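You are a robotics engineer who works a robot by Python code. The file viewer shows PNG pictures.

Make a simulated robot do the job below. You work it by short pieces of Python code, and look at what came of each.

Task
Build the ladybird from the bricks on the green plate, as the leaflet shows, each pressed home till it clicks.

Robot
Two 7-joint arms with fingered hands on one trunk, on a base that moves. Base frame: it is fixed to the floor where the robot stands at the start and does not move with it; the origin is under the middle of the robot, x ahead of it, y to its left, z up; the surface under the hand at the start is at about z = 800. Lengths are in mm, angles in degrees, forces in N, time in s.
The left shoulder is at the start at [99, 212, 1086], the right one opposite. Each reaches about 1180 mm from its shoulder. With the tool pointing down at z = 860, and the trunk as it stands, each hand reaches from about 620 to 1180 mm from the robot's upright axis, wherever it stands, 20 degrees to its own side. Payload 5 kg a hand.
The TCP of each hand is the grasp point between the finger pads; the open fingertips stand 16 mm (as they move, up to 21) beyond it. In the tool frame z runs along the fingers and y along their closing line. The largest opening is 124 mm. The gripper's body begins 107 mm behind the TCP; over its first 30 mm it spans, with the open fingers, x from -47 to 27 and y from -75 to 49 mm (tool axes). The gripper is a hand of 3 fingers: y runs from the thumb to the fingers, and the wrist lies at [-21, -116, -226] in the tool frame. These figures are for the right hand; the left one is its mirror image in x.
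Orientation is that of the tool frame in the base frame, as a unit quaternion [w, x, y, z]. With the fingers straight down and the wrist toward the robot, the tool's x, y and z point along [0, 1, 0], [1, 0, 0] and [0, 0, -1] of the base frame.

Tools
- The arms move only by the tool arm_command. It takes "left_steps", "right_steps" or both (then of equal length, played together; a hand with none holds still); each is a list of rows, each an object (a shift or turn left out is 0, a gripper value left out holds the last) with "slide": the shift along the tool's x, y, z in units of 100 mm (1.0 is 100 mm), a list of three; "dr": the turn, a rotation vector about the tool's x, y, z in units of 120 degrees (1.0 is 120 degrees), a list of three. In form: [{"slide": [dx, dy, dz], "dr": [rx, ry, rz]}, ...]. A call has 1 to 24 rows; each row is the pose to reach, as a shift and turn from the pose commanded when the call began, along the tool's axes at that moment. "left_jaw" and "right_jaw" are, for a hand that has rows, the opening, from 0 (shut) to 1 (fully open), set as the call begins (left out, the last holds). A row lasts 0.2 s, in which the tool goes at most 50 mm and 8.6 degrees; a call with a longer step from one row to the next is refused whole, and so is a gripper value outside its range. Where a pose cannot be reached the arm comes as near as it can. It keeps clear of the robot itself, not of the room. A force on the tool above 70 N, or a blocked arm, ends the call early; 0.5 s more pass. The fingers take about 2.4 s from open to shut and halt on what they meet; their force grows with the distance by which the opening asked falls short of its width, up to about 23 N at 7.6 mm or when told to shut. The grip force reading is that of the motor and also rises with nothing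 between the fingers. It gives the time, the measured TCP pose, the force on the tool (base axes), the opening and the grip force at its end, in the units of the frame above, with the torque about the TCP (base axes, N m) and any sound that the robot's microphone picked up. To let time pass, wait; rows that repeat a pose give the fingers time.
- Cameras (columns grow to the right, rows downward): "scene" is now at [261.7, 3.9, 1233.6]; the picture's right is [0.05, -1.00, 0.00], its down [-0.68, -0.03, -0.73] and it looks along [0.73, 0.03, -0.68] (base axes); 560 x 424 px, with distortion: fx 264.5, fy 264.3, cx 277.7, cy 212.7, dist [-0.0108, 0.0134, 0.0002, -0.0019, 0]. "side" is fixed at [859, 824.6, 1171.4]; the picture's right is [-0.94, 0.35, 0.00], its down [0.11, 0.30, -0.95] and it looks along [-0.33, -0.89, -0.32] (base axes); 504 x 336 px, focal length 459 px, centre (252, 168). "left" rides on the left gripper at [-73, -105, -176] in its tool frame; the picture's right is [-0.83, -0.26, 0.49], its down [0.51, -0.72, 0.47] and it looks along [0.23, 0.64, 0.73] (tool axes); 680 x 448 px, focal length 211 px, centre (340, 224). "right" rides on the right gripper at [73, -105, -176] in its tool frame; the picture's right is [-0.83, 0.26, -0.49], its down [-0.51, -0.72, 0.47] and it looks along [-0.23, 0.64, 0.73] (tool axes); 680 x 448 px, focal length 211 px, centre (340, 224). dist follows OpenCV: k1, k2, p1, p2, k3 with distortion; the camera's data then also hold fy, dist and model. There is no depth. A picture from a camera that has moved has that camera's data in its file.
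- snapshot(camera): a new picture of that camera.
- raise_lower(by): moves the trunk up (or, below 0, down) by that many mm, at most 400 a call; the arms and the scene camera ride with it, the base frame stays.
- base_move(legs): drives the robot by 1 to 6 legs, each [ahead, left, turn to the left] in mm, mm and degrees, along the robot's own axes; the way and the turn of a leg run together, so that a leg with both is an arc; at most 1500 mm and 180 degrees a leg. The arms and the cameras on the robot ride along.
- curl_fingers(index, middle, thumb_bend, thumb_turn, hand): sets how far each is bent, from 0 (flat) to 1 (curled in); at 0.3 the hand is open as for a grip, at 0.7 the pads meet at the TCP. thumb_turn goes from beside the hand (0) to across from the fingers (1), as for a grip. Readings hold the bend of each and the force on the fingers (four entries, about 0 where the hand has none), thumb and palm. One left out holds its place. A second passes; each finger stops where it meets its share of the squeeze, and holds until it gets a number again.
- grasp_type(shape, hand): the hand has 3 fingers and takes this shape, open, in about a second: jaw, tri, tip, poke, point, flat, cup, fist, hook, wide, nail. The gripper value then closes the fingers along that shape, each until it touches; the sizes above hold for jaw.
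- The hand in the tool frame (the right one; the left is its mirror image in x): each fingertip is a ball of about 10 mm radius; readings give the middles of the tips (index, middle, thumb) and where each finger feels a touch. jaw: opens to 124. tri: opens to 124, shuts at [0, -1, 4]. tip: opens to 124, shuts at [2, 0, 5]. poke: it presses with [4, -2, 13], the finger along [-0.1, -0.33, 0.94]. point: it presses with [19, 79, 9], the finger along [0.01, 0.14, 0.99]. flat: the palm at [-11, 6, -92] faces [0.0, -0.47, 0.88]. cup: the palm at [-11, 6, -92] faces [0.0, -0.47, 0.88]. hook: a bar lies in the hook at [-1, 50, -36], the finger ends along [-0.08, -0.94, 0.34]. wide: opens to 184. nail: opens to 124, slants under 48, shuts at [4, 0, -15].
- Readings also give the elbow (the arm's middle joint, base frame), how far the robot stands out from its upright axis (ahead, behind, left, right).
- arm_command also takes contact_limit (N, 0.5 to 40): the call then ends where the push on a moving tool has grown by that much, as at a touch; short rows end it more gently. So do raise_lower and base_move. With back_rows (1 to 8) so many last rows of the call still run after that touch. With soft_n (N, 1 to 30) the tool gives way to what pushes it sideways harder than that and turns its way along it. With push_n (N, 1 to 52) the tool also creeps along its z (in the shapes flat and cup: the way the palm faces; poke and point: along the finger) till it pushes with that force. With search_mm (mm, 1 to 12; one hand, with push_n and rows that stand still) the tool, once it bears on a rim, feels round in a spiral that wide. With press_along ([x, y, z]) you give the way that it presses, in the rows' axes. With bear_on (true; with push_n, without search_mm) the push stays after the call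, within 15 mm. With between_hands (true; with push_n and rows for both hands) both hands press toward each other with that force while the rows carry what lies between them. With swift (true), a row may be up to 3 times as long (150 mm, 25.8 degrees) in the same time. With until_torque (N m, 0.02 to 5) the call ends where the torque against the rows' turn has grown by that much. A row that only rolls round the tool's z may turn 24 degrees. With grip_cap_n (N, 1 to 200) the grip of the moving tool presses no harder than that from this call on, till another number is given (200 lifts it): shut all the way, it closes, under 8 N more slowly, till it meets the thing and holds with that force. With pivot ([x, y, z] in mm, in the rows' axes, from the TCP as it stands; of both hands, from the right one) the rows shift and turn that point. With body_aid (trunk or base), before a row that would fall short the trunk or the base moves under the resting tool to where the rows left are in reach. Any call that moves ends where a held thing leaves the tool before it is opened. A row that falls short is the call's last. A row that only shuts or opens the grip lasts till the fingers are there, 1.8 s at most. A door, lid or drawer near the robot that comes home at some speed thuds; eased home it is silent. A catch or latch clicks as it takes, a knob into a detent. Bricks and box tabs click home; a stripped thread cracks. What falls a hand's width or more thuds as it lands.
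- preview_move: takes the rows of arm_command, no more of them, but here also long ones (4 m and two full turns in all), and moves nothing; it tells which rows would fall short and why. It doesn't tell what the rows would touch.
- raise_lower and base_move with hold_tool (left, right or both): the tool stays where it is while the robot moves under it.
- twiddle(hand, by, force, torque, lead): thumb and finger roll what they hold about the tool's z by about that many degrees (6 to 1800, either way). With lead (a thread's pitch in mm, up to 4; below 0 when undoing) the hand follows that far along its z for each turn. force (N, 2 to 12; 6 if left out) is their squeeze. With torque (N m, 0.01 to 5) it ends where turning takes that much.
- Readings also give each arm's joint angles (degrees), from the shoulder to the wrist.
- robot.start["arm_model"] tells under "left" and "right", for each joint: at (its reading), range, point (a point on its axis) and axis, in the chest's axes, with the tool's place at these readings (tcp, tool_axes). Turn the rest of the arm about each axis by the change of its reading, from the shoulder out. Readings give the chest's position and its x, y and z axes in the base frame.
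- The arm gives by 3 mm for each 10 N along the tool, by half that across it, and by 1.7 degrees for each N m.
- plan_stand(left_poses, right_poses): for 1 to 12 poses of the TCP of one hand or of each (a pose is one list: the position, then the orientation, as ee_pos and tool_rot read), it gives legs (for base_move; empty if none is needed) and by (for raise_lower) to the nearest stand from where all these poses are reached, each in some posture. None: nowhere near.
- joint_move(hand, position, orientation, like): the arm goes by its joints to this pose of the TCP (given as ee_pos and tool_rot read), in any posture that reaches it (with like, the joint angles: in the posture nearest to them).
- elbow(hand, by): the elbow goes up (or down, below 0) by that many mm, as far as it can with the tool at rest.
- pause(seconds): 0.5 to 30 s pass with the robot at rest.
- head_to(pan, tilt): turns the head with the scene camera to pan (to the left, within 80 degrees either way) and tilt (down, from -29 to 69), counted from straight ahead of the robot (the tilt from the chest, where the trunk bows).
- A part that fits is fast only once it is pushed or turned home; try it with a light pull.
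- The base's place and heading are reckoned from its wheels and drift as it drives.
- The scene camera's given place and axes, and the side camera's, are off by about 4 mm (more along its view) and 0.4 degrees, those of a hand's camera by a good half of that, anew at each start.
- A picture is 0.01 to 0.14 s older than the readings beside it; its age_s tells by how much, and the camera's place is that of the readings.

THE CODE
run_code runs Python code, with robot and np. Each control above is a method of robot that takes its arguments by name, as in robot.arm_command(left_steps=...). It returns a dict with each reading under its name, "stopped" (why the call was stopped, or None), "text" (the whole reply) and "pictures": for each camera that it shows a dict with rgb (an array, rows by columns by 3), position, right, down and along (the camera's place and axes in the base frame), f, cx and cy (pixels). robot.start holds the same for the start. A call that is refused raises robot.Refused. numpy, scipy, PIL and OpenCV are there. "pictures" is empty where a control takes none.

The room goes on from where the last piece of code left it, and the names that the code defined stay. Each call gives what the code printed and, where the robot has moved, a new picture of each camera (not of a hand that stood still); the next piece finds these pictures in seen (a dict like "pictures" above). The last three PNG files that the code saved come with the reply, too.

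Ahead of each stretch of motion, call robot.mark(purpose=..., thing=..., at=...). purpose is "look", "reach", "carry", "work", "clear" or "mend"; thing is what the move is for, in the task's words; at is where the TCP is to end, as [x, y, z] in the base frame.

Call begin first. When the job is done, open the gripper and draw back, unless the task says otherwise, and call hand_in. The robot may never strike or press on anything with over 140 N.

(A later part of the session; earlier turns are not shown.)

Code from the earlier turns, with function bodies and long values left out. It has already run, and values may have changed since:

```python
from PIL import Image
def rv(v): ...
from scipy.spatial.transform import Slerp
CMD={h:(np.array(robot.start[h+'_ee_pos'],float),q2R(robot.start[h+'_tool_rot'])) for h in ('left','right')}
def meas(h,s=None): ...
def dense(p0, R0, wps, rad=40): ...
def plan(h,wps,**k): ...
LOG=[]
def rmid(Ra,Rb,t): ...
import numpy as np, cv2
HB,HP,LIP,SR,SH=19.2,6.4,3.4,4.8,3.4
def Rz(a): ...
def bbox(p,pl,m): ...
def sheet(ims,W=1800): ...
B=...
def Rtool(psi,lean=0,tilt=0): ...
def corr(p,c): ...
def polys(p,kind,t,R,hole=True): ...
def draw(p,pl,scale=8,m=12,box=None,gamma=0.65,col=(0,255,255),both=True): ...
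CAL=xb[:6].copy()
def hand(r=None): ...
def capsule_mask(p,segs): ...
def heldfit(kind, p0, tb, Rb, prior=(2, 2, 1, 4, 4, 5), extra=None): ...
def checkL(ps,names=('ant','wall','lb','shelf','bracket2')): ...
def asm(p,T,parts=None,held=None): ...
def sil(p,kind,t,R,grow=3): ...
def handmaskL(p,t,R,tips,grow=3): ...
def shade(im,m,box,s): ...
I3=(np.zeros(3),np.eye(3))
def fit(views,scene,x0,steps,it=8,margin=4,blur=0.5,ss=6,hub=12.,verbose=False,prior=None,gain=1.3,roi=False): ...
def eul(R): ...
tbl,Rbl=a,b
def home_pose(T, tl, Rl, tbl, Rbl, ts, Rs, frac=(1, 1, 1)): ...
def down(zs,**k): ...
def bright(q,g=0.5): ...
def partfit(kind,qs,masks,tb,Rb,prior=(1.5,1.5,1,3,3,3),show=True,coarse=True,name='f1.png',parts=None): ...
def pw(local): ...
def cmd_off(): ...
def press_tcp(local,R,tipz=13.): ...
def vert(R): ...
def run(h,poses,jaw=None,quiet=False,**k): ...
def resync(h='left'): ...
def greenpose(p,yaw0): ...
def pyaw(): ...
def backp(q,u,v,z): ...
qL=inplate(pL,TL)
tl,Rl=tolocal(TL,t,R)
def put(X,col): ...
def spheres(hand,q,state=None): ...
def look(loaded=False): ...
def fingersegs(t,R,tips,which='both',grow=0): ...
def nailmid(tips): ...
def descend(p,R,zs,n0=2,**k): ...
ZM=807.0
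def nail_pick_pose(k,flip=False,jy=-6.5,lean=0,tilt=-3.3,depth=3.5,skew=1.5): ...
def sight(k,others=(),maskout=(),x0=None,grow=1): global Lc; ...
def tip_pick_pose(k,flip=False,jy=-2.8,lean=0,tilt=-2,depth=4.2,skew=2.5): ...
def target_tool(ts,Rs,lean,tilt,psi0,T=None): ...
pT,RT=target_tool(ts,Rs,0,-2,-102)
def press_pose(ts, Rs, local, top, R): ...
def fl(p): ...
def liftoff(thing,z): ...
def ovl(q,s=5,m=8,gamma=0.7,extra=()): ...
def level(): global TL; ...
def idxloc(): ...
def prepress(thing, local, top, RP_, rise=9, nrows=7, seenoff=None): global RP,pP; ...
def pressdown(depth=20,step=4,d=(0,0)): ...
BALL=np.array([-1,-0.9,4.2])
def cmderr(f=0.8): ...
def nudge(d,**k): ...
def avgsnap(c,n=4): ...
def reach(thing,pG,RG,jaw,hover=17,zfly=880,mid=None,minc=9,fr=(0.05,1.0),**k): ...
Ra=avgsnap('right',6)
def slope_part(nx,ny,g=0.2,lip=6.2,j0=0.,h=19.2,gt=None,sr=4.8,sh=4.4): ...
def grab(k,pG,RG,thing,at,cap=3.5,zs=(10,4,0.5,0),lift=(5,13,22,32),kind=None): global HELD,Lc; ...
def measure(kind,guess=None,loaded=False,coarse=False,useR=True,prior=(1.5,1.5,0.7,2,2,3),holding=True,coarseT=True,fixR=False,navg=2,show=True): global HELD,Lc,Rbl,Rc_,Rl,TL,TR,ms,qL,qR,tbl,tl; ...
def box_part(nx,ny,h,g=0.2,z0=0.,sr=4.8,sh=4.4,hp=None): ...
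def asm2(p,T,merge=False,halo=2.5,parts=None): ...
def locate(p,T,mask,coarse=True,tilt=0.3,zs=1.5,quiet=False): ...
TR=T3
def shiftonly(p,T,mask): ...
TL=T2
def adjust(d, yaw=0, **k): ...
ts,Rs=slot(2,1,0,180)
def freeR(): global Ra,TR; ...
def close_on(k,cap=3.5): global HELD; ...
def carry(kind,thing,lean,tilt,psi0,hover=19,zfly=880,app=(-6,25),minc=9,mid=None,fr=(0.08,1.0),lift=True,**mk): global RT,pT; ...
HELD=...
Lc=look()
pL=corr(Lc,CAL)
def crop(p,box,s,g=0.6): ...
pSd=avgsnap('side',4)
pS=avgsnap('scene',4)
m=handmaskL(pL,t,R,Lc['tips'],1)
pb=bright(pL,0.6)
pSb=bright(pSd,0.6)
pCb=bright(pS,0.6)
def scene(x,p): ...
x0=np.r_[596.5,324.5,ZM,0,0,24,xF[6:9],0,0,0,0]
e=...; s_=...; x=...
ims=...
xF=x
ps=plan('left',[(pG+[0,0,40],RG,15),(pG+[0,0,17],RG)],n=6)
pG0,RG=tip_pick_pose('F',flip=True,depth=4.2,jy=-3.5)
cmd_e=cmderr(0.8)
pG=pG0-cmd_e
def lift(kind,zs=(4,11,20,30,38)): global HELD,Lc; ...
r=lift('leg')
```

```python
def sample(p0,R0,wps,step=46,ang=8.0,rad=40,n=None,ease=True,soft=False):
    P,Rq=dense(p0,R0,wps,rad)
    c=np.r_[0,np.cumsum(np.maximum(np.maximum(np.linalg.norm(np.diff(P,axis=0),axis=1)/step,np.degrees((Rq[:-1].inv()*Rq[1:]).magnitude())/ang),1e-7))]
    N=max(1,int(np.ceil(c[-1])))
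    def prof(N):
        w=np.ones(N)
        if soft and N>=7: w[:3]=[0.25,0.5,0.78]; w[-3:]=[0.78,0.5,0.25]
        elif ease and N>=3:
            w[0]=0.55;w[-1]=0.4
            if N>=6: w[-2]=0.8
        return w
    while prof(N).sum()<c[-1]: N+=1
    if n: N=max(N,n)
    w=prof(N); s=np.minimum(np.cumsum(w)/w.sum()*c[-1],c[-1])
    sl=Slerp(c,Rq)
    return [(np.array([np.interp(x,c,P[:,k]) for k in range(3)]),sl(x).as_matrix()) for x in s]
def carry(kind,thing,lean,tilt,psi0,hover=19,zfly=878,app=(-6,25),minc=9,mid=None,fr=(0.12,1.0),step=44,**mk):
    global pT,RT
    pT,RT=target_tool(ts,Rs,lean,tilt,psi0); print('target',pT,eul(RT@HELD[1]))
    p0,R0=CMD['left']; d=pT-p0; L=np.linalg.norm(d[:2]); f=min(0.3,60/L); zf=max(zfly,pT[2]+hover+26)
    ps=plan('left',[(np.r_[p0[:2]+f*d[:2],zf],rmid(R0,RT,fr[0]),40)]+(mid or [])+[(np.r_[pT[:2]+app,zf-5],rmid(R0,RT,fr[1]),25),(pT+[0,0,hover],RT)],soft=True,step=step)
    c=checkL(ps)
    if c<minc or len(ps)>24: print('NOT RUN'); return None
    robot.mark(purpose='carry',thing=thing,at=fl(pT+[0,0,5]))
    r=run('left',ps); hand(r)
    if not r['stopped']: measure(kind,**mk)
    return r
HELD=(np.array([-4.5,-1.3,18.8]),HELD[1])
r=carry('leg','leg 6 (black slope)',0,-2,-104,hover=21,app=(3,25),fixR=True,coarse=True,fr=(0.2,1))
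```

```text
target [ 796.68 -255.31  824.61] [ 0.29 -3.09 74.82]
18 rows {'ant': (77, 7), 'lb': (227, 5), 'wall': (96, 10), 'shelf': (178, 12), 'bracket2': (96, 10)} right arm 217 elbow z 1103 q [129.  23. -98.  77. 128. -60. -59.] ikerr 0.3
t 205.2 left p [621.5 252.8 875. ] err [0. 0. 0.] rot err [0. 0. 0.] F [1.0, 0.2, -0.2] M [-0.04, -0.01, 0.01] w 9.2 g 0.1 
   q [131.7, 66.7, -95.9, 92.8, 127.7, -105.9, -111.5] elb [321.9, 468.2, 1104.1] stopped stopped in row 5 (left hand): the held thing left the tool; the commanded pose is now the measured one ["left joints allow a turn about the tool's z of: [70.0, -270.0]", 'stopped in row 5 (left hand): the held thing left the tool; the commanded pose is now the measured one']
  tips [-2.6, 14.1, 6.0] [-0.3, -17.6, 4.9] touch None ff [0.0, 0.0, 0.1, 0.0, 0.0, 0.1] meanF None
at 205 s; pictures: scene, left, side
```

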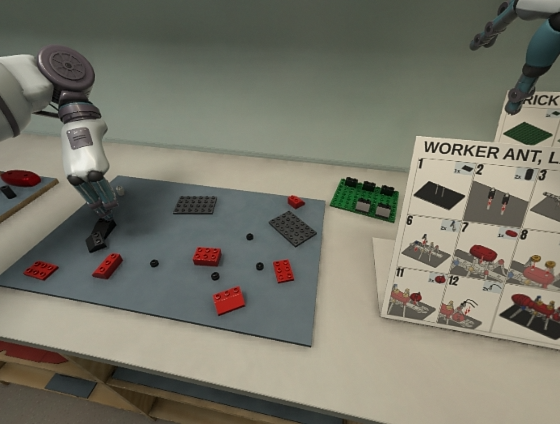

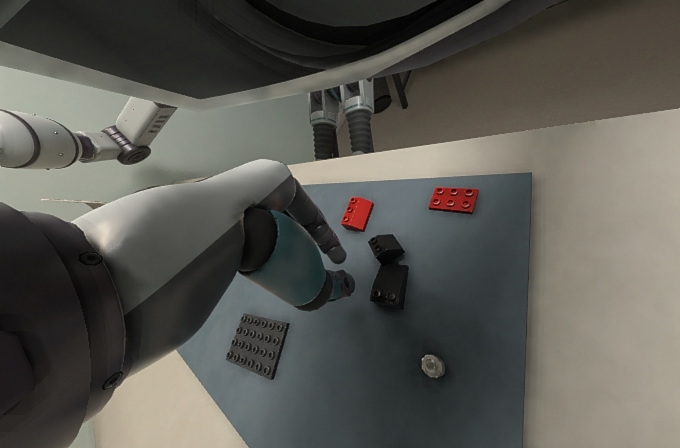

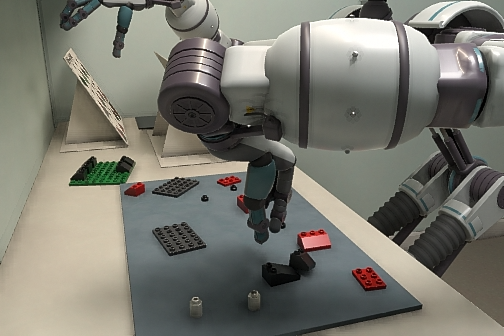

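```python
CMD['left']=meas('left')
Lc=look(); Lc['rgb']=avgsnap('left',4)['rgb']; pL=corr(Lc,CAL)
Image.fromarray(crop(pL,(345,222,435,318),9)).save('a.png')
pSd=avgsnap('side',4); Image.fromarray(crop(pSd,(245,235,335,300),12)).save('b.png')
pS=avgsnap('scene',4); Image.fromarray(crop(pS,(65,208,135,262),14)).save('c.png')
print(LOG[-1]['text'])
```

```text
t: 205.2
left_ee_pos: [621.5, 252.8, 875.0]
left_tool_rot: [0.014, 0.896, -0.444, -0.011]
left_contact_force: [1.0, 0.2, -0.2]
left_moment: [-0.04, -0.01, 0.01]
left_grip_width: 9.2
left_grasp_force: 0.1
left_shape: tip
left_bend: [0.65, 0.93, 0.66, 1.0]
left_finger forces: [0.0, 0.0, 0.1, 0.0, 0.0, 0.1]
left_fingertips: [[-2.6, 14.1, 6.0], [12.9, -3.9, -57.3], [-0.3, -17.6, 4.9]]
left_joint angles: [131.7, 66.7, -95.9, 92.8, 127.7, -105.9, -111.5]
left_elbow: [321.9, 468.2, 1104.1]
right_ee_pos: [814.8, -472.8, 1115.2]
right_tool_rot: [0.238, 0.585, 0.76, 0.154]
right_contact_force: [-0.7, -0.1, -0.1]
right_moment: [-0.03, -0.02, -0.04]
right_grip_width: 123.7
right_grasp_force: 0.0
right_shape: jaw
right_bend: [0.3, 0.3, 0.3, 0.97]
right_finger forces: [0.1, 0.1, 0.0, 0.0, 0.0, 0.1]
right_fingertips: [[8.9, 71.4, 3.5], [-15.6, 72.5, 4.7], [0.4, -72.5, 2.0]]
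right_joint angles: [106.4, 62.1, -43.4, 116.0, -130.1, 65.9, -150.6]
right_elbow: [334.4, -790.5, 1026.4]
left joints allow a turn about the tool's z of: [70.0, -270.0]
trunk travel left (down, up): [-273.0, 291.0]
robot x, y, heading: [0.4, -166.8, 0.2]
stands out: [895.0, 298.0, 717.0, 716.0]
chest position: [81.7, -164.1, 1096.2]
chest axes: [[0.8071, -0.004, -0.5904], [0.0039, 1.0, -0.0015], [0.5904, -0.0011, 0.8071]]
head pan, tilt: [8.0, 41.9]
stopped in row 5 (left hand): the held thing left the tool; the commanded pose is now the measured one
at 205 s; pictures: a.png, b.png, c.png
```

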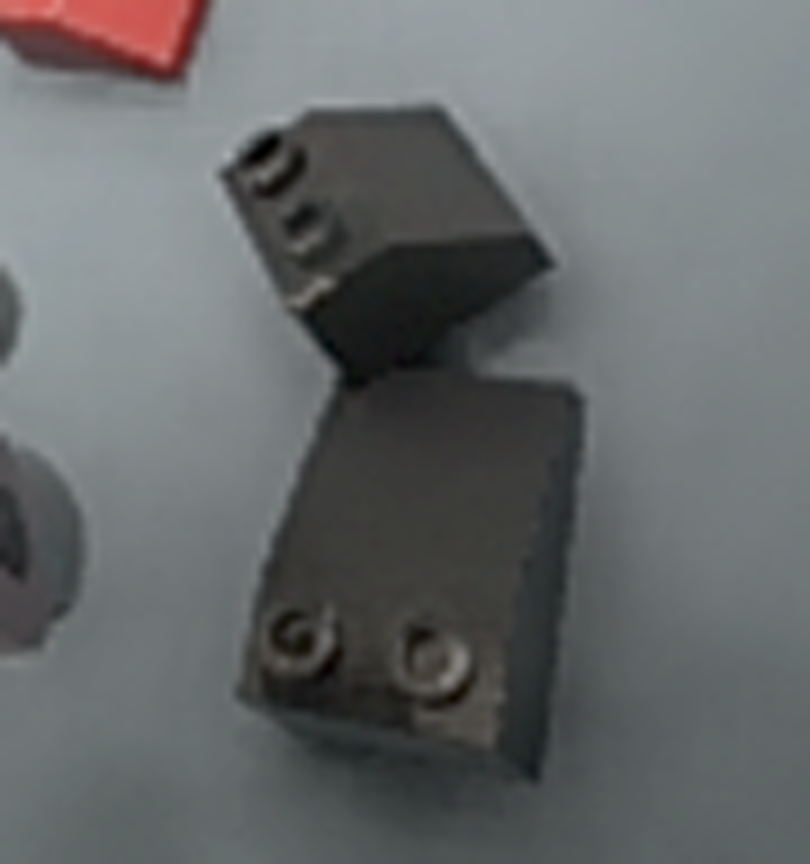

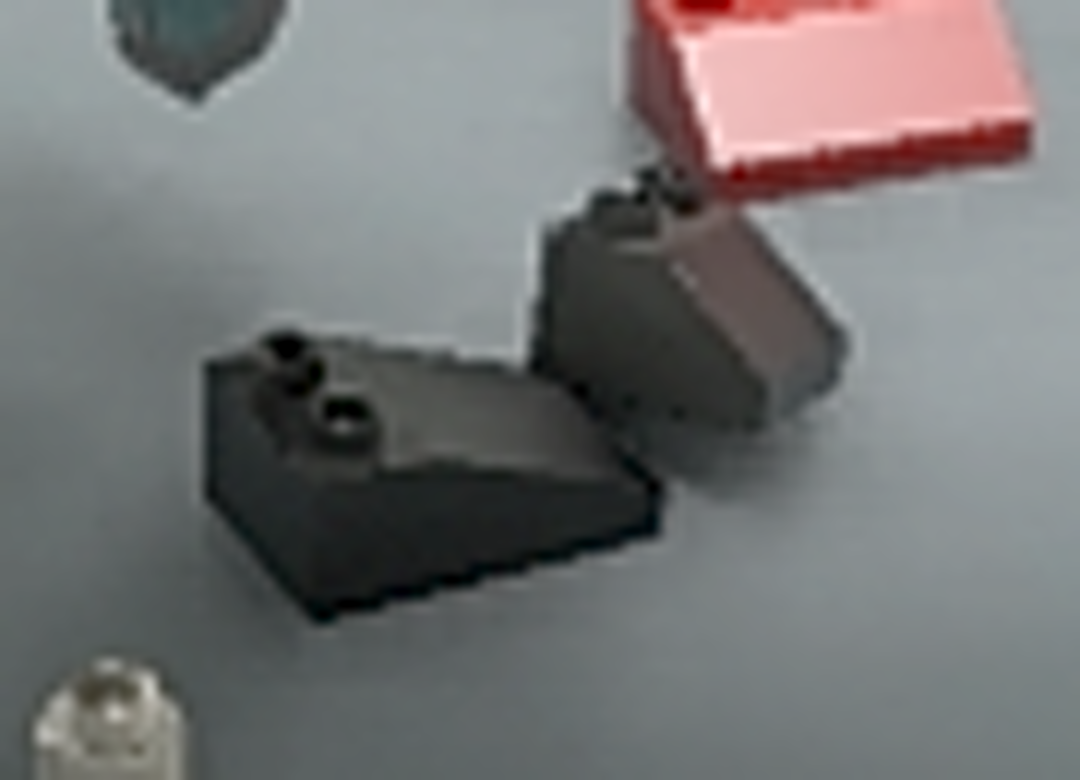

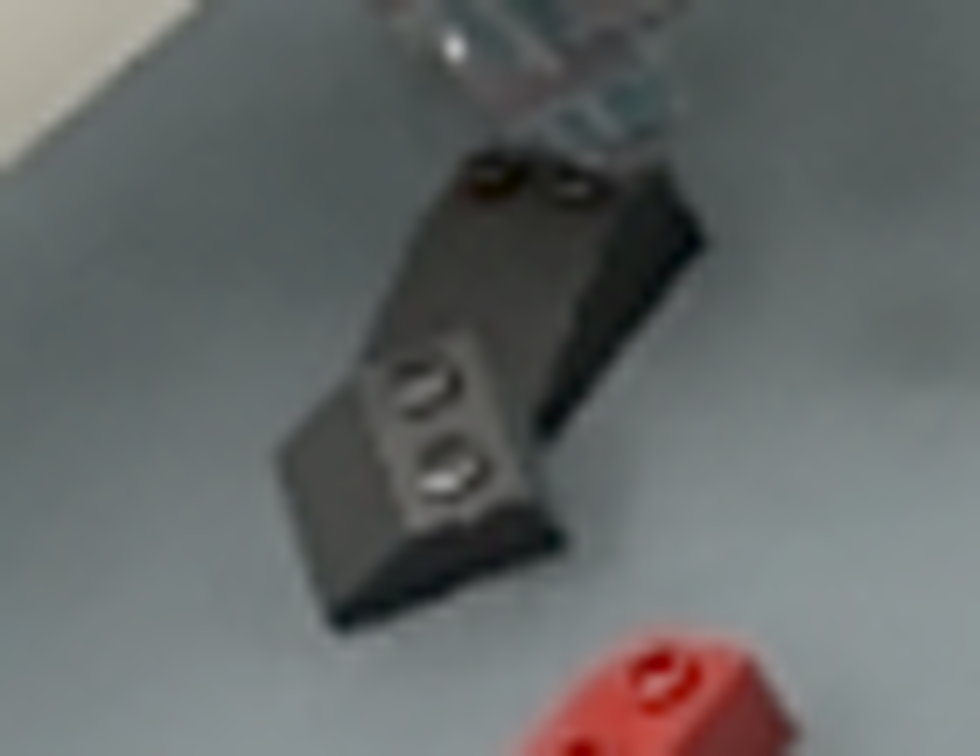

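```python
t,R=Lc['tool']; m=handmaskL(pL,t,R,Lc['tips'],1); pb=bright(pL,0.6); pSb=bright(pSd,0.6); pCb=bright(pS,0.6)
mS=capsule_mask(pS,fingersegs(t,R,Lc['tips'],grow=4))
def scene(x,p):
    o=np.zeros(3)
    if p is pSb: o=x[9]*np.array(p['right'])+x[10]*np.array(p['down'])
    if p is pCb: o=x[11]*np.array(p['right'])+x[12]*np.array(p['down'])
    H=polys(p,'head',np.array([x[6],x[7],ZM])+o,Rz(x[8])); Lg=[(5000+k,u) for k,u in polys(p,'leg',x[:3]+o,Rz(x[5])@rv(np.radians([x[3],x[4],0])))]
    return H+Lg if p is pCb else Lg+H
res=[]
for xy in ((574,278),(570,284),(576,284)):
  for yaw in (25,35):
    x0=np.r_[xy,ZM+3.5,0,-13,yaw,613.5,287.6,92.8,xF[9:]]
    x,e,s_=fit([(pb,m),(pSb,None),(pCb,mS)],scene,x0,[.8,.8,.8,2,2,2,.8,.8,1.5,1,1,1,1],blur=1.8,it=10,hub=40,margin=6,prior=[8,8,2,6,6,15,3,3,5,2,2,3,3]); res.append((e,x))
x=min(res,key=lambda v:v[0])[1]; print(x)
x,e,s_=fit([(pb,m),(pSb,None),(pCb,mS)],scene,x,[.35,.35,.35,1,1,1,.35,.35,.8,.5,.5,.5,.5],it=10,margin=3,prior=[3,3,3,8,8,8,2,2,3,3,3,3,3]); print(x,e,s_)
ims=[draw(q,scene(x,p),s,box=bbox(q,scene(x,p),6),gamma=0.55,both=False) for q,p,s in ((pL,pb,6),(pSd,pSb,8),(pS,pCb,10))]
Image.fromarray(sheet(ims)).save('a.png'); xF2=x
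Rb=Rz(x[5])@rv(np.radians([x[3],x[4],0])); print([ (x[:3]+Rb@np.array([a,b,0])).round(1) for a in(-16,16) for b in(-16,16)])
```

```text
[573.25 274.92 809.9  -11.73  -0.65  41.31 613.36 288.8   96.92  -1.14   2.21   6.45  -0.06]
[573.24 275.34 809.85  -6.88  -5.48  42.62 613.32 288.25  94.42  -1.58   2.13   5.38  -1.66] 6.60598883220547 [0.09 0.1  0.13 0.36 0.37 0.24 0.06 0.05 0.17 0.09 0.07 0.14 0.17]
[array([572.3, 252.7, 810.2]), array([550.9, 276.2, 806.4]), array([595.6, 274.4, 813.3]), array([574.2, 297.9, 809.5])]
at 205 s; pictures: a.png
```

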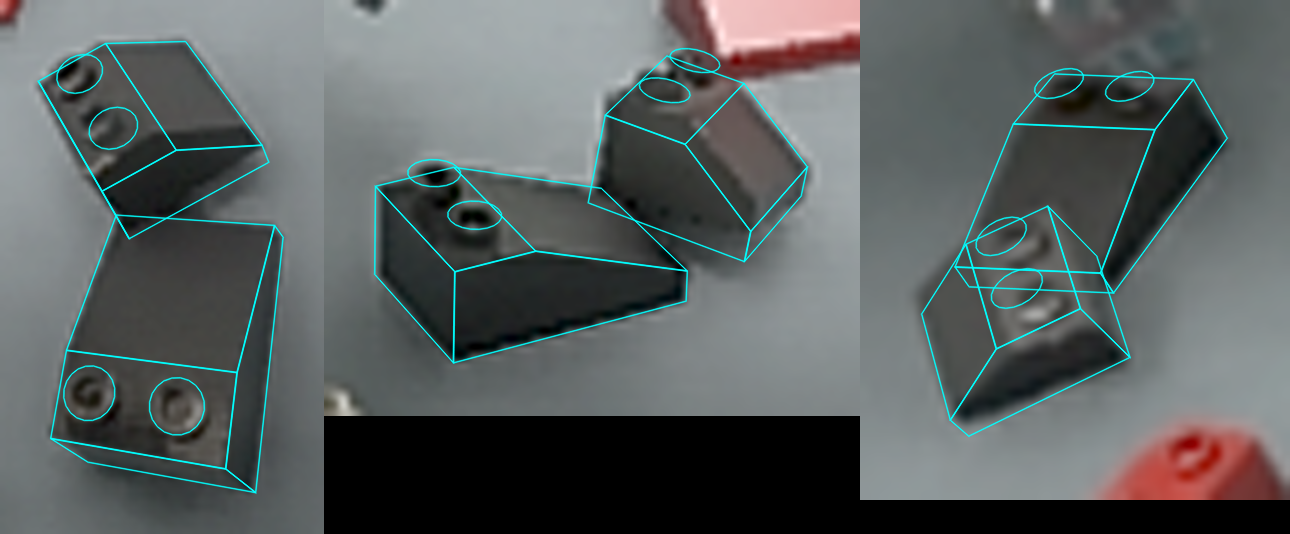

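```python
def legpose(x):
    Rb=Rz(x[2])@rv(np.radians([0,x[3],0])); return np.array([x[0],x[1],ZM+16*np.sin(np.radians(abs(x[3])))]),Rb
def scene(x,p):
    o=np.zeros(3)
    if p is pSb: o=x[7]*np.array(p['right'])+x[8]*np.array(p['down'])
    if p is pCb: o=x[9]*np.array(p['right'])+x[10]*np.array(p['down'])
    tb,Rb=legpose(x)
    H=polys(p,'head',np.array([x[4],x[5],ZM])+o,Rz(x[6])); Lg=[(5000+k,u) for k,u in polys(p,'leg',tb+o,Rb)]
    return H+Lg
res=[]
for pit in (-14,-20,-26):
  for yaw in (30,40):
    x0=np.r_[573,275,yaw,pit,613.3,288,93.5,xF[9:]]
    x,e,s_=fit([(pb,m),(pSb,None),(pCb,mS)],scene,x0,[.8,.8,2,2,.8,.8,1.5,1,1,1,1],blur=1.3,it=8,hub=30,margin=5,prior=[8,8,15,8,3,3,5,2,2,3,3])
    x,e,s_=fit([(pb,m),(pSb,None),(pCb,mS)],scene,x,[.35,.35,1,1,.35,.35,.8,.5,.5,.5,.5],it=8,margin=3,prior=[3,3,8,8,2,2,3,3,3,3,3]); res.append((e,x)); print(round(e,2),x)
x=min(res,key=lambda v:v[0])[1]
ims=[draw(q,scene(x,p),s,box=bbox(q,scene(x,p),6),gamma=0.55,both=False) for q,p,s in ((pL,pb,6),(pSd,pSb,8),(pS,pCb,10))]
Image.fromarray(sheet(ims)).save('a.png'); xF2=x
tb,Rb=legpose(x); print([ (tb+Rb@np.array([a,b,0])).round(1) for a in(-16,16) for b in(-16,16)])
```

```text
6.31 [572.98 276.42  41.99 -11.12 613.3  288.24  94.32  -1.29   2.14   5.95  -2.43]
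6.29 [572.96 276.39  42.   -11.14 613.31 288.25  94.33  -1.28   2.13   5.94  -2.44]
6.3 [573.01 276.43  42.01 -11.25 613.3  288.25  94.33  -1.29   2.13   5.91  -2.41]
6.28 [572.95 276.4   41.97 -11.26 613.3  288.24  94.34  -1.3    2.14   5.97  -2.46]
6.28 [572.94 276.41  41.98 -11.27 613.3  288.24  94.34  -1.3    2.14   5.99  -2.45]
6.28 [572.96 276.42  42.04 -11.43 613.31 288.25  94.31  -1.3    2.14   5.99  -2.41]
[array([572., 254., 807.]), array([550.6, 277.8, 807. ]), array([595.3, 275. , 813.3]), array([573.9, 298.8, 813.3])]
at 205 s; pictures: a.png
```

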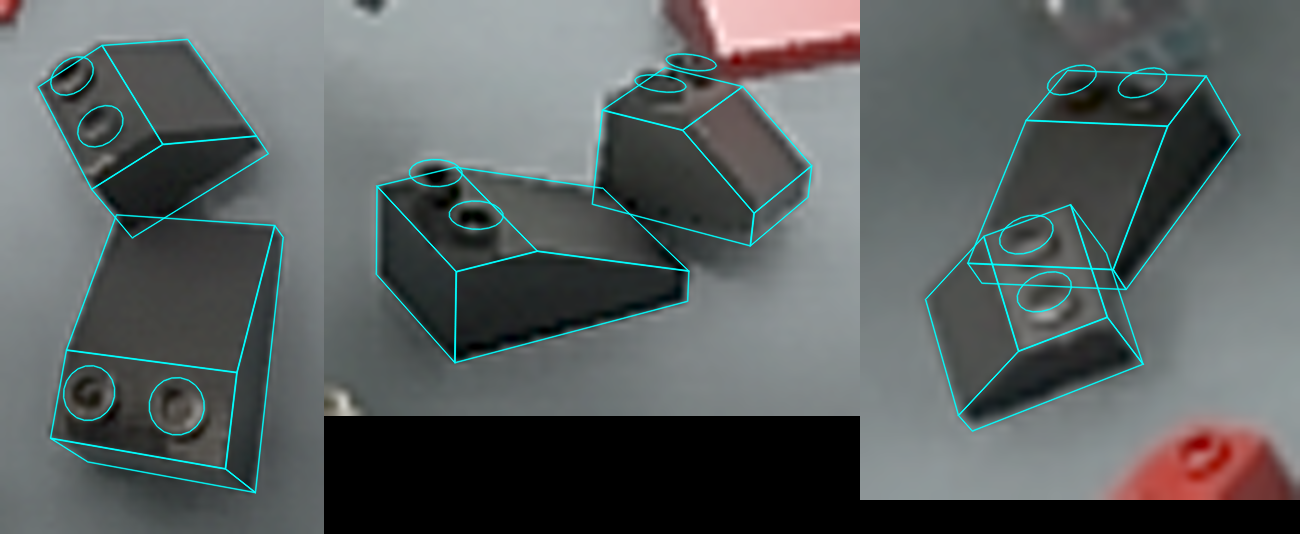

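```python
B['head'][1:]=[613.5,288.0,94.0]
tF,RF=legpose(xF2)
RG=Rtool(42-180+2.5,0,9.0); pG0=tF+RF@np.array([0,-3.3,HB-3.6])-RG@BALL; print(pG0)
up=-RG[:,2]
CMD['left']=(meas('left')[0],meas('left')[1])
ps=plan('left',[(pG0+up*40,RG,15),(pG0+up*17,RG)],n=6); checkL(ps)
robot.mark(purpose='mend',thing='leg 6 (black slope)',at=fl(pG0))
r=run('left',ps,jaw=0.35); hand(r)
Lc=look(); t,R=Lc['tool']; pL=corr(Lc,CAL); m=handmaskL(pL,t,R,Lc['tips'],0); pb=bright(pL,0.6)
def scene(x,p):
    return polys(p,'head',np.array([x[4],x[5],ZM]),Rz(x[6]))+[(5000+k,u) for k,u in polys(p,'leg',*legpose(x))]
x,e,s_=fit([(pb,m)],scene,xF2[:7],[.35,.35,1,1,.35,.35,.8],it=10,margin=3,prior=[3,3,3,1,2,2,1]); print(x,e,'tool-cmd',t-CMD['left'][0])
pl=scene(x,pL); Image.fromarray(draw(pL,pl,7,box=bbox(pL,pl,8),gamma=0.55)).save('a.png'); xF3=x
```

```text
[572.48 270.12 829.43]
6 rows {'ant': (503, 2), 'lb': (743, 2), 'wall': (244, 10), 'shelf': (191, 14), 'bracket2': (209, 10)} right arm 625 elbow z 1095 q [ 132.   77.  -97.  108.  118.  -96. -103.] ikerr 0.3
t 207.0 left p [570.6 265.5 846.1] err [ 0.02 -2.75 -0.12] rot err [ 0.05  0.18 -0.42] F [0.1, 0.4, 0.8] M [0.03, -0.01, -0.01] w 41.3 g 0.1 
   q [132.1, 76.6, -96.5, 107.6, 118.2, -96.1, -103.4] elb [247.6, 503.5, 1093.5] stopped None ["left joints allow a turn about the tool's z of: [90.0, -250.0]"]
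  tips [-1.1, 31.0, 5.5] [-0.6, -32.1, 4.4] touch None ff [0.0, 0.1, 0.0, 0.0, 0.1, 0.0] meanF None
[573.84 276.66  45.04 -12.93 613.23 288.79  94.48] 7.579112313415253 tool-cmd [ 0.24 -1.92 -0.29]
at 207 s; pictures: scene, left, side, a.png
```

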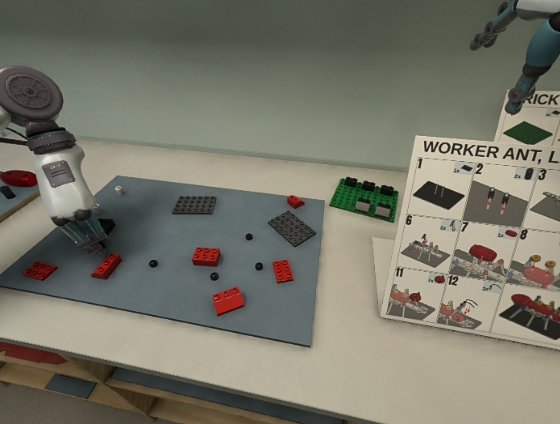

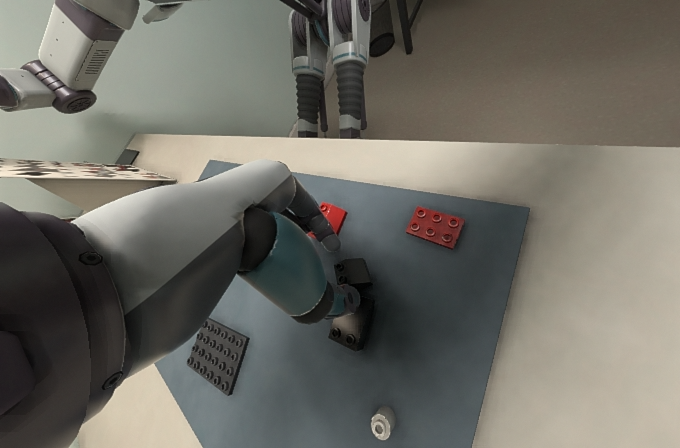

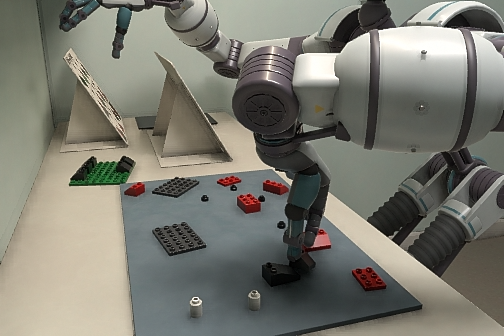

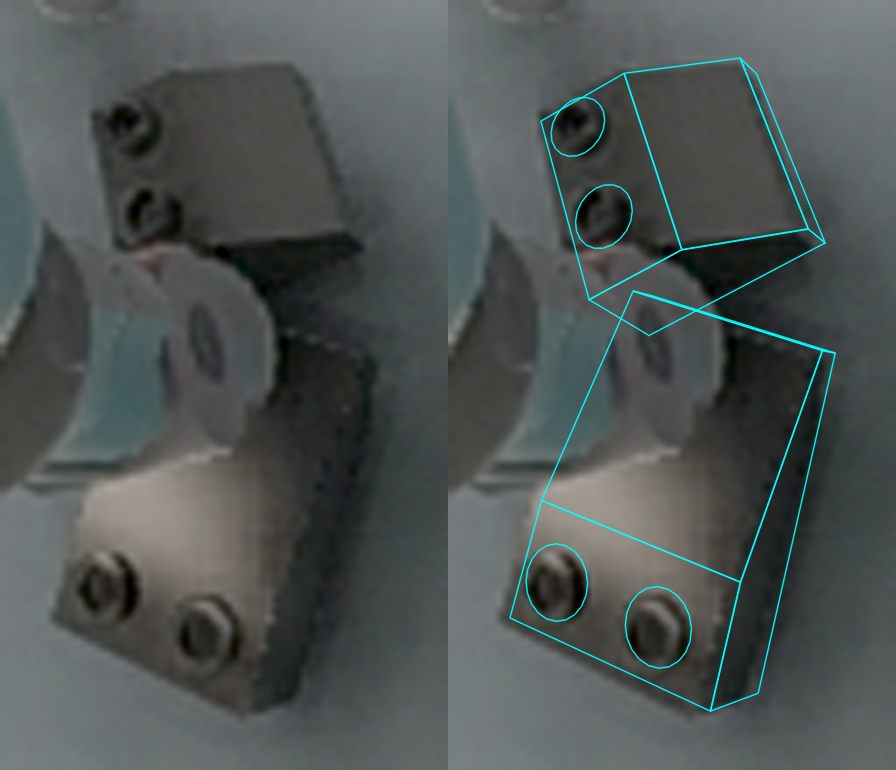

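```python
xF=np.r_[573.3,276.6,42.3,-11.8]; tF,RF=legpose(xF)
pG0=tF+RF@np.array([0,-3.3,HB-3.8])-RG@BALL; pG=pG0-cmderr(0.9)
r=run('left',[(pG+up*z,RG) for z in (11,5,1.5,0)]); hand(r); print('from ideal',meas('left')[0]-pG0)
r=run('left',[CMD['left']],jaw=0.0,grip_cap_n=3); hand(r)
Lc=look(); t,R=Lc['tool']; HELD=(R.T@(tF-t),R.T@RF); print(HELD[0])
tb,Rb,im=heldfit('leg',Lc,tF,RF,prior=(1.5,1.5,1,2,3,3)); Image.fromarray(im).save('a.png'); print(tb,eul(Rb))
```

```text
t 208.0 left p [573.8 270.5 830.1] err [ 1.23 -1.47  0.48] rot err [ 0.15  0.14 -0.41] F [0.1, 0.4, 1.3] M [0.04, -0.04, 0.01] w 41.0 g 0.2 
   q [130.6, 76.6, -96.7, 106.9, 117.1, -95.0, -104.7] elb [246.7, 501.5, 1089.9] stopped None ["left joints allow a turn about the tool's z of: [90.0, -250.0]"]
  tips [-1.1, 31.0, 5.5] [-0.6, -32.1, 4.4] touch [None, None, [7.8, -34.5, 15.0]] ff [0.0, 0.0, 0.0, 0.1, 1.5, 0.0] meanF None
from ideal [1.01 0.26 0.75]
t 209.3 left p [574.1 269.  828.9] err [ 1.53 -2.97 -0.72] rot err [ 0.05  0.18 -0.42] F [-0.2, 0.1, -0.6] M [-0.02, -0.01, 0.0] w 26.9 g 3.0 
   q [130.6, 76.6, -96.8, 106.9, 117.2, -94.9, -104.7] elb [246.7, 501.5, 1089.9] stopped None ["left joints allow a turn about the tool's z of: [90.0, -250.0]"]
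  tips [-0.6, 23.3, 4.8] [-0.7, -23.5, 4.1] touch [[-2.4, 15.9, 4.0], None, [-0.1, -16.0, 4.9]] ff [3.6, 0.0, 0.0, 0.0, 3.7, 0.0] meanF [-0.06, 0.36, 0.87]
[-4.77 -1.61 19.22]
held fit [-3.15 -1.81 -0.51 -7.47 -1.23 -0.92] +- [0.18 0.11 0.3  0.5  0.53 0.29] rms 3.3
[573.82 271.96 809.4 ] [ -2.21 -15.16  40.5 ]
at 209 s; pictures: scene, left, side, a.png
```

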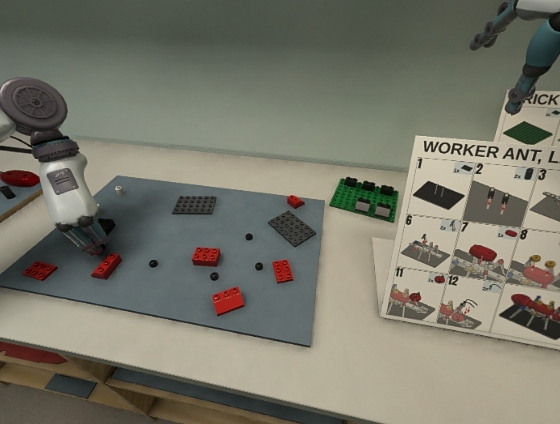

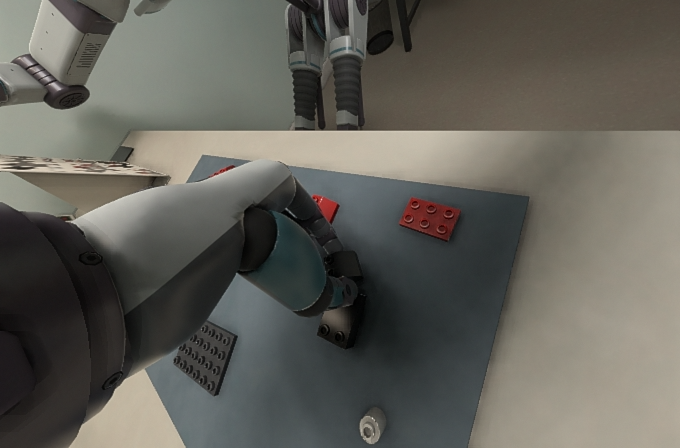

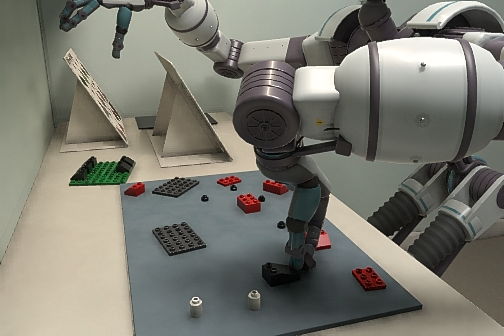

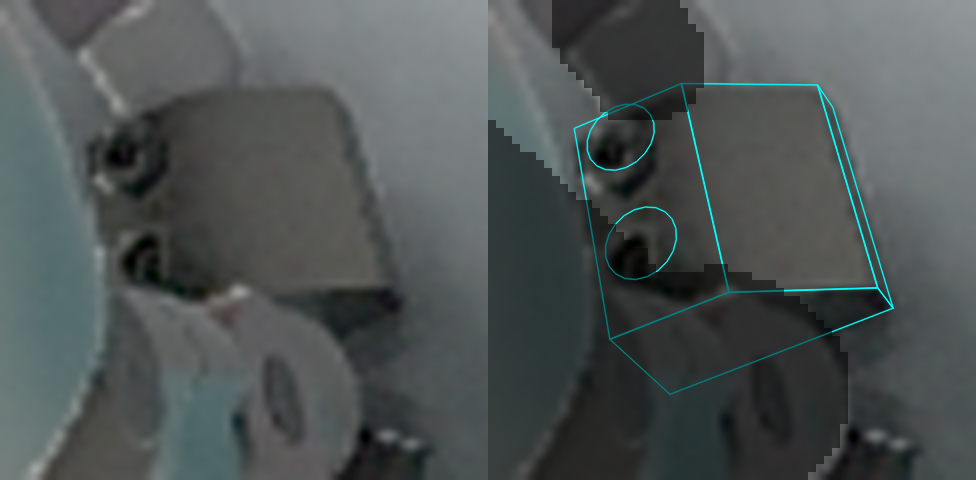

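```python
p0,R0=CMD['left']; R1=Rtool(-133,0,-1.5)
robot.mark(purpose='carry',thing='leg 6 (black slope)',at=fl(pw(ts)+[0,0,30]))
ps=[(p0+[0,0,4],R0),(p0+[0,-1,10],rmid(R0,R1,0.2)),(p0+[1,-5,17],rmid(R0,R1,0.5)),(p0+[2,-11,22],rmid(R0,R1,0.8)),(p0+[3,-16,25],R1)]
r=run('left',ps); hand(r)
H0=(np.array([-4.3,-0.2,19.3]),Rtool(2.5,0,-1).T@Rz(180))
if not r['stopped']:
    Lc=look(); t,R=Lc['tool']; tb,Rb,im=heldfit('leg',Lc,t+R@H0[0],R@H0[1],prior=(1.5,1.5,0.5,2,1.5,3)); Image.fromarray(im).save('a.png'); print(tb,eul(Rb)); HELD=(R.T@(tb-t),R.T@Rb); print(HELD[0])
```

```text
t 210.7 left p [576.4 253.  853.7] err [ 0.83 -2.97 -0.92] rot err [ 0.13 -0.03 -0.33] F [0.2, 0.9, -0.7] M [0.0, -0.03, 0.0] w 26.8 g 3.0 
   q [131.2, 74.1, -97.2, 101.0, 128.0, -98.1, -104.4] elb [267.0, 497.3, 1095.1] stopped None ["left joints allow a turn about the tool's z of: [80.0, -250.0]"]
  tips [-0.6, 23.3, 4.8] [-0.7, -23.5, 4.1] touch [[-1.9, 15.6, 4.1], None, [-0.6, -15.0, 5.4]] ff [3.5, 0.0, 0.0, 0.0, 3.6, 0.0] meanF None
held fit [-0.22 -0.82  0.71 -0.51  2.02  0.77] +- [0.16 0.14 0.25 0.58 0.54 0.3 ] rms 4.7
[573.   255.67 835.2 ] [-1.38  2.18 44.99]
[-3.38  0.57 18.61]
at 211 s; pictures: scene, left, side, a.png
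```

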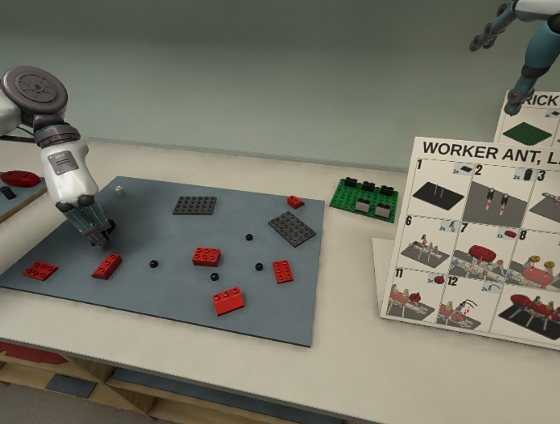

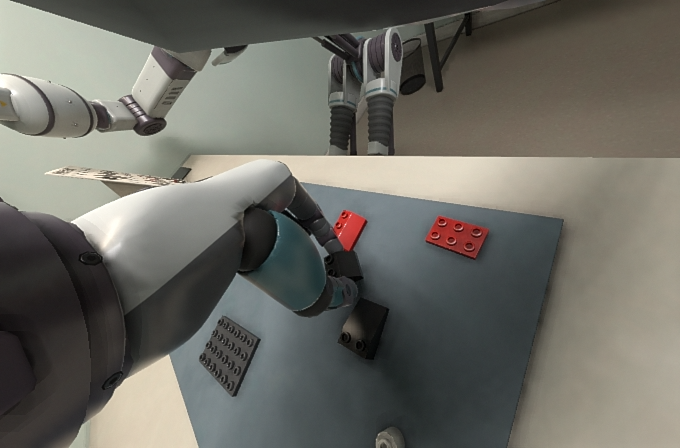

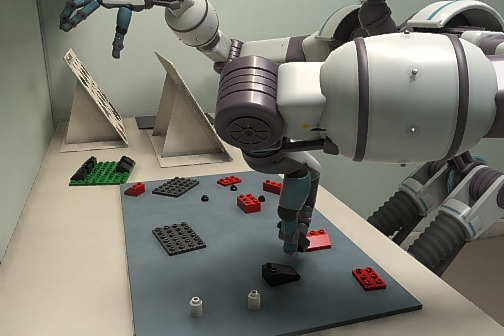

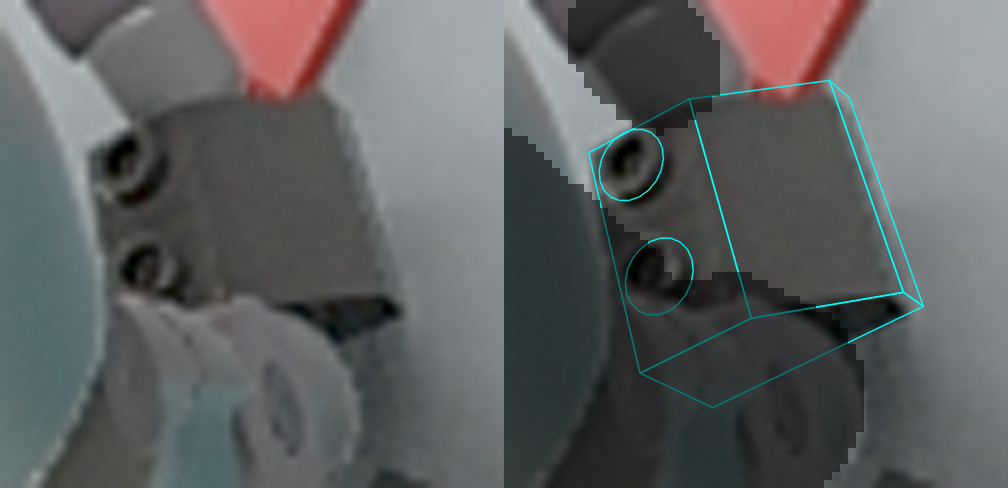

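```python
r=carry('leg','leg 6 (black slope)',0,-1.5,-104,hover=22,zfly=868,app=(0,25),fixR=True,coarse=True,fr=(0.25,1),step=31,prior=(2,2,1,5,3,3))
```

```text
target [ 795.95 -253.49  824.36] [-2.06  1.82 74.87]
22 rows {'ant': (64, 5), 'lb': (228, 5), 'wall': (96, 10), 'shelf': (183, 12), 'bracket2': (108, 10)} right arm 215 elbow z 1095 q [130.  22. -98.  76. 127. -62. -60.] ikerr 0.3
t 215.5 left p [ 794.5 -256.1  843.6] err [-1.45 -2.61 -2.76] rot err [ 0.23  0.02 -0.34] F [-0.4, 0.8, -0.5] M [0.01, 0.03, -0.01] w 27.2 g 2.9 
   q [130.6, 22.1, -98.6, 76.3, 128.2, -61.4, -60.0] elb [555.5, 191.8, 1106.6] stopped None ["left joints allow a turn about the tool's z of: [120.0, -50.0]"]
  tips [-0.6, 23.3, 4.8] [-0.7, -23.5, 4.1] touch [[-0.5, 17.0, 3.6], None, [-0.8, -14.6, 5.0]] ff [3.7, 0.0, 0.1, 0.0, 3.6, 0.0] meanF None
   plate (silhouette) [ 825.8  -311.75  798.65] yaw -105.61 tilt [ 0.88 -0.17] rms 7.1
   plate [ 825.56 -311.79  798.51] yaw -105.55 tilt [ 1.26 -0.54] rms 7.1
   right: plate slid [ 0.14 -0.6  -0.02] rms 6.1
part offset [ 2.06 -0.27 20.55] rot [ 1.59  3.68 -0.09] +- [0.07 0.05 0.1  0.28 0.49 0.2 ] rms 5.6 | tcp [ 2.63  2.07 37.26]
at 216 s; pictures: scene, left, side, f1.png
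```

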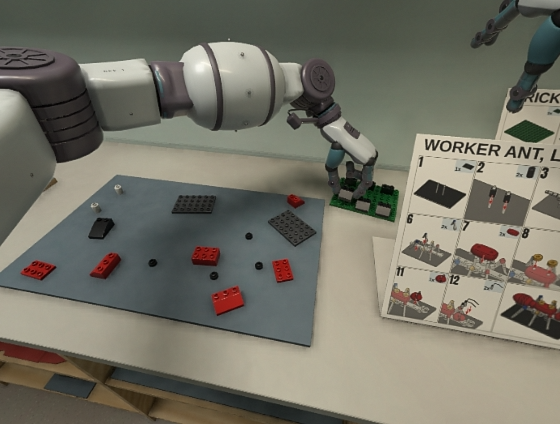

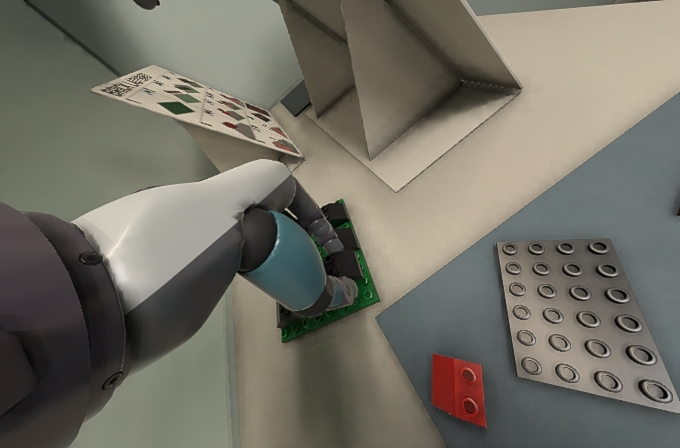

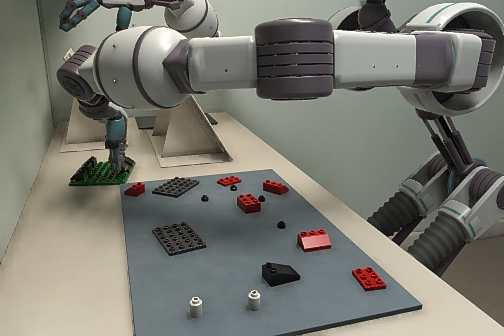

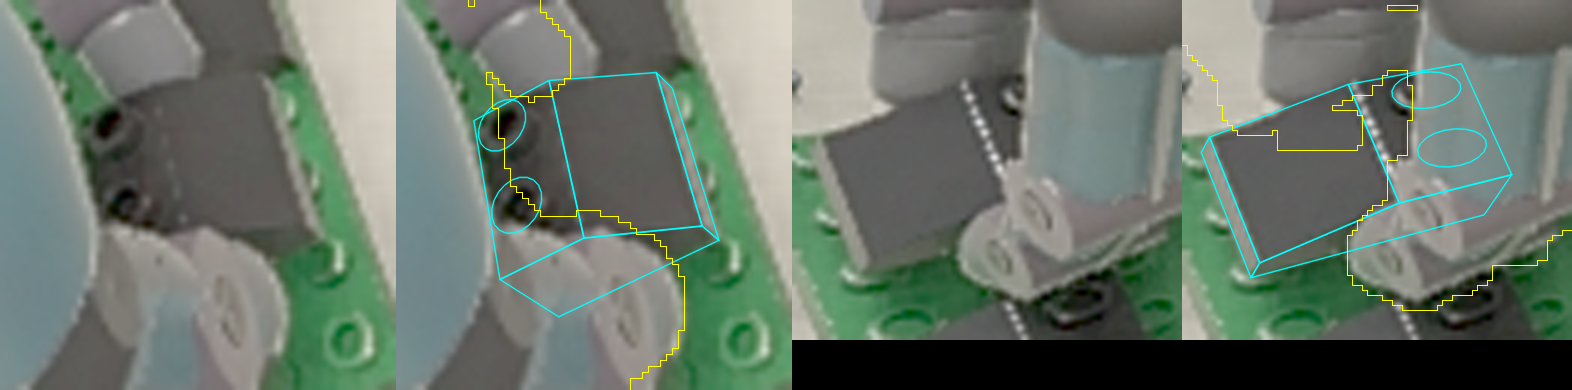

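```python
_locate=locate
def locate(p,T,mask,coarse=True,tilt=0.03,zs=0.6,quiet=True): return _locate(p,T,mask,coarse,tilt,zs,quiet)
def level():
    global TL
    TL=(np.r_[TL[0][:2],799.3],rv(np.radians([-0.2,0.2,0]))@Rz(pyaw()))
def freeR():
    global TR,Ra
    Ra=avgsnap('right',4); TR=_locate(Ra,TR,None,True,0.5,1.5,True)
measure('leg',coarse=True,prior=(2,2,1,4,3,3),navg=3); print(HELD[0])
pL=corr(Lc,CAL); t,R=Lc['tool']; mk=handmaskL(pL,t,R,Lc['tips'])*sil(pL,'leg',TL[0]+TL[1]@tbl,TL[1]@Rbl,4)
pl=asm(qL,I3); box=bbox(qL,pl,6); Image.fromarray(shade(draw(qL,pl,5,box=box,gamma=0.7),mk,box,5)).save('c.png')
```

```text
plate [ 825.83 -312.09  798.81] yaw -105.55 tilt [0.24 0.21] rms 7.2
   right: plate slid [ 0.15 -0.59 -0.03] rms 6.1
part offset [ 2.44  0.03 21.4 ] rot [ 1.21  3.14 -0.27] +- [0.07 0.05 0.11 0.28 0.49 0.19] rms 5.4 | tcp [ 2.77  2.64 38.26]
[-2.62 -0.74 16.85]
at 216 s; pictures: f1.png, c.png
```

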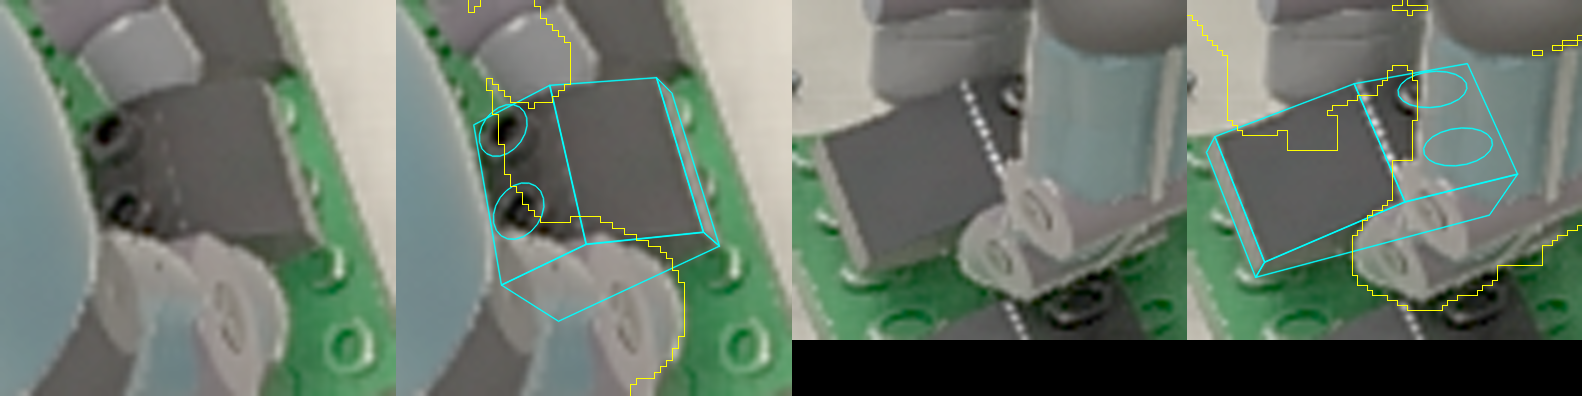

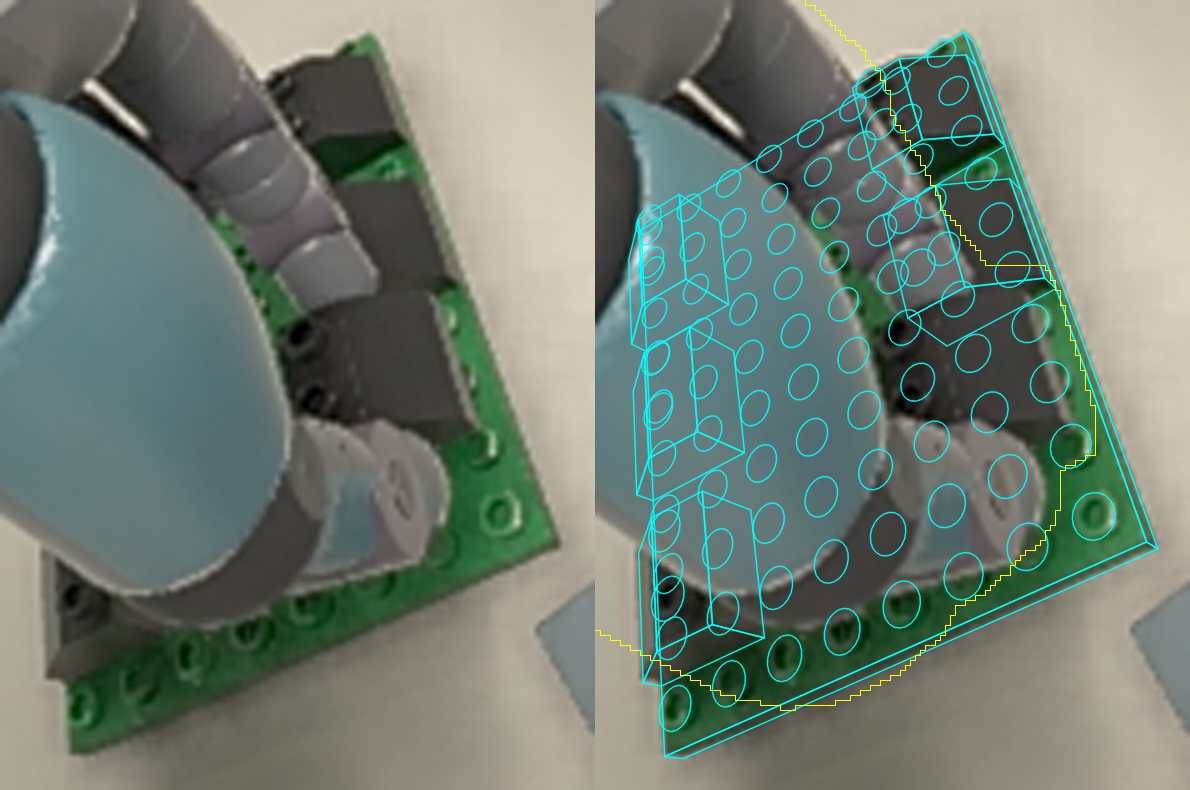

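```python
pHm,RHm=home_pose(TL,tl,Rl,tbl,Rbl,ts+[-0.2,0,0],Rs,frac=(0.4,0.8,1))
r=down([18,15.5,14.3])
measure('leg',coarse=True,prior=(2,2,1,3,3,3),fixR=True)
```

```text
t 216.5 left p [ 795.9 -253.9  838. ] err [-1.06 -3.65 -1.24] rot err [-0.09  0.22 -0.41] F [-0.4, -0.4, 0.0] M [0.02, -0.01, 0.02] w 27.2 g 2.9 
   q [128.6, 22.9, -97.2, 75.7, 129.5, -61.4, -61.6] elb [557.4, 195.1, 1091.8] stopped None ["left joints allow a turn about the tool's z of: [120.0, -50.0]"]
  tips [-0.6, 23.3, 4.8] [-0.7, -23.5, 4.1] touch [[-0.9, 17.3, 3.7], None, [-1.3, -16.0, 4.6]] ff [3.5, 0.0, 0.1, 0.0, 3.7, 0.0] meanF None
  above home [-1.06 -3.65 13.06]
   plate [ 826.44 -312.55  800.65] yaw -105.57 tilt [0.25 0.22] rms 6.7
   right: plate slid [ 0.07 -0.03  0.02] rms 6.1
part offset [ 0.03 -0.4  13.72] rot [-0.47  1.36  0.37] +- [0.06 0.04 0.09 0.29 0.43 0.17] rms 5.0 | tcp [-0.34  2.6  30.61]
at 217 s; pictures: scene, left, side, f1.png
```

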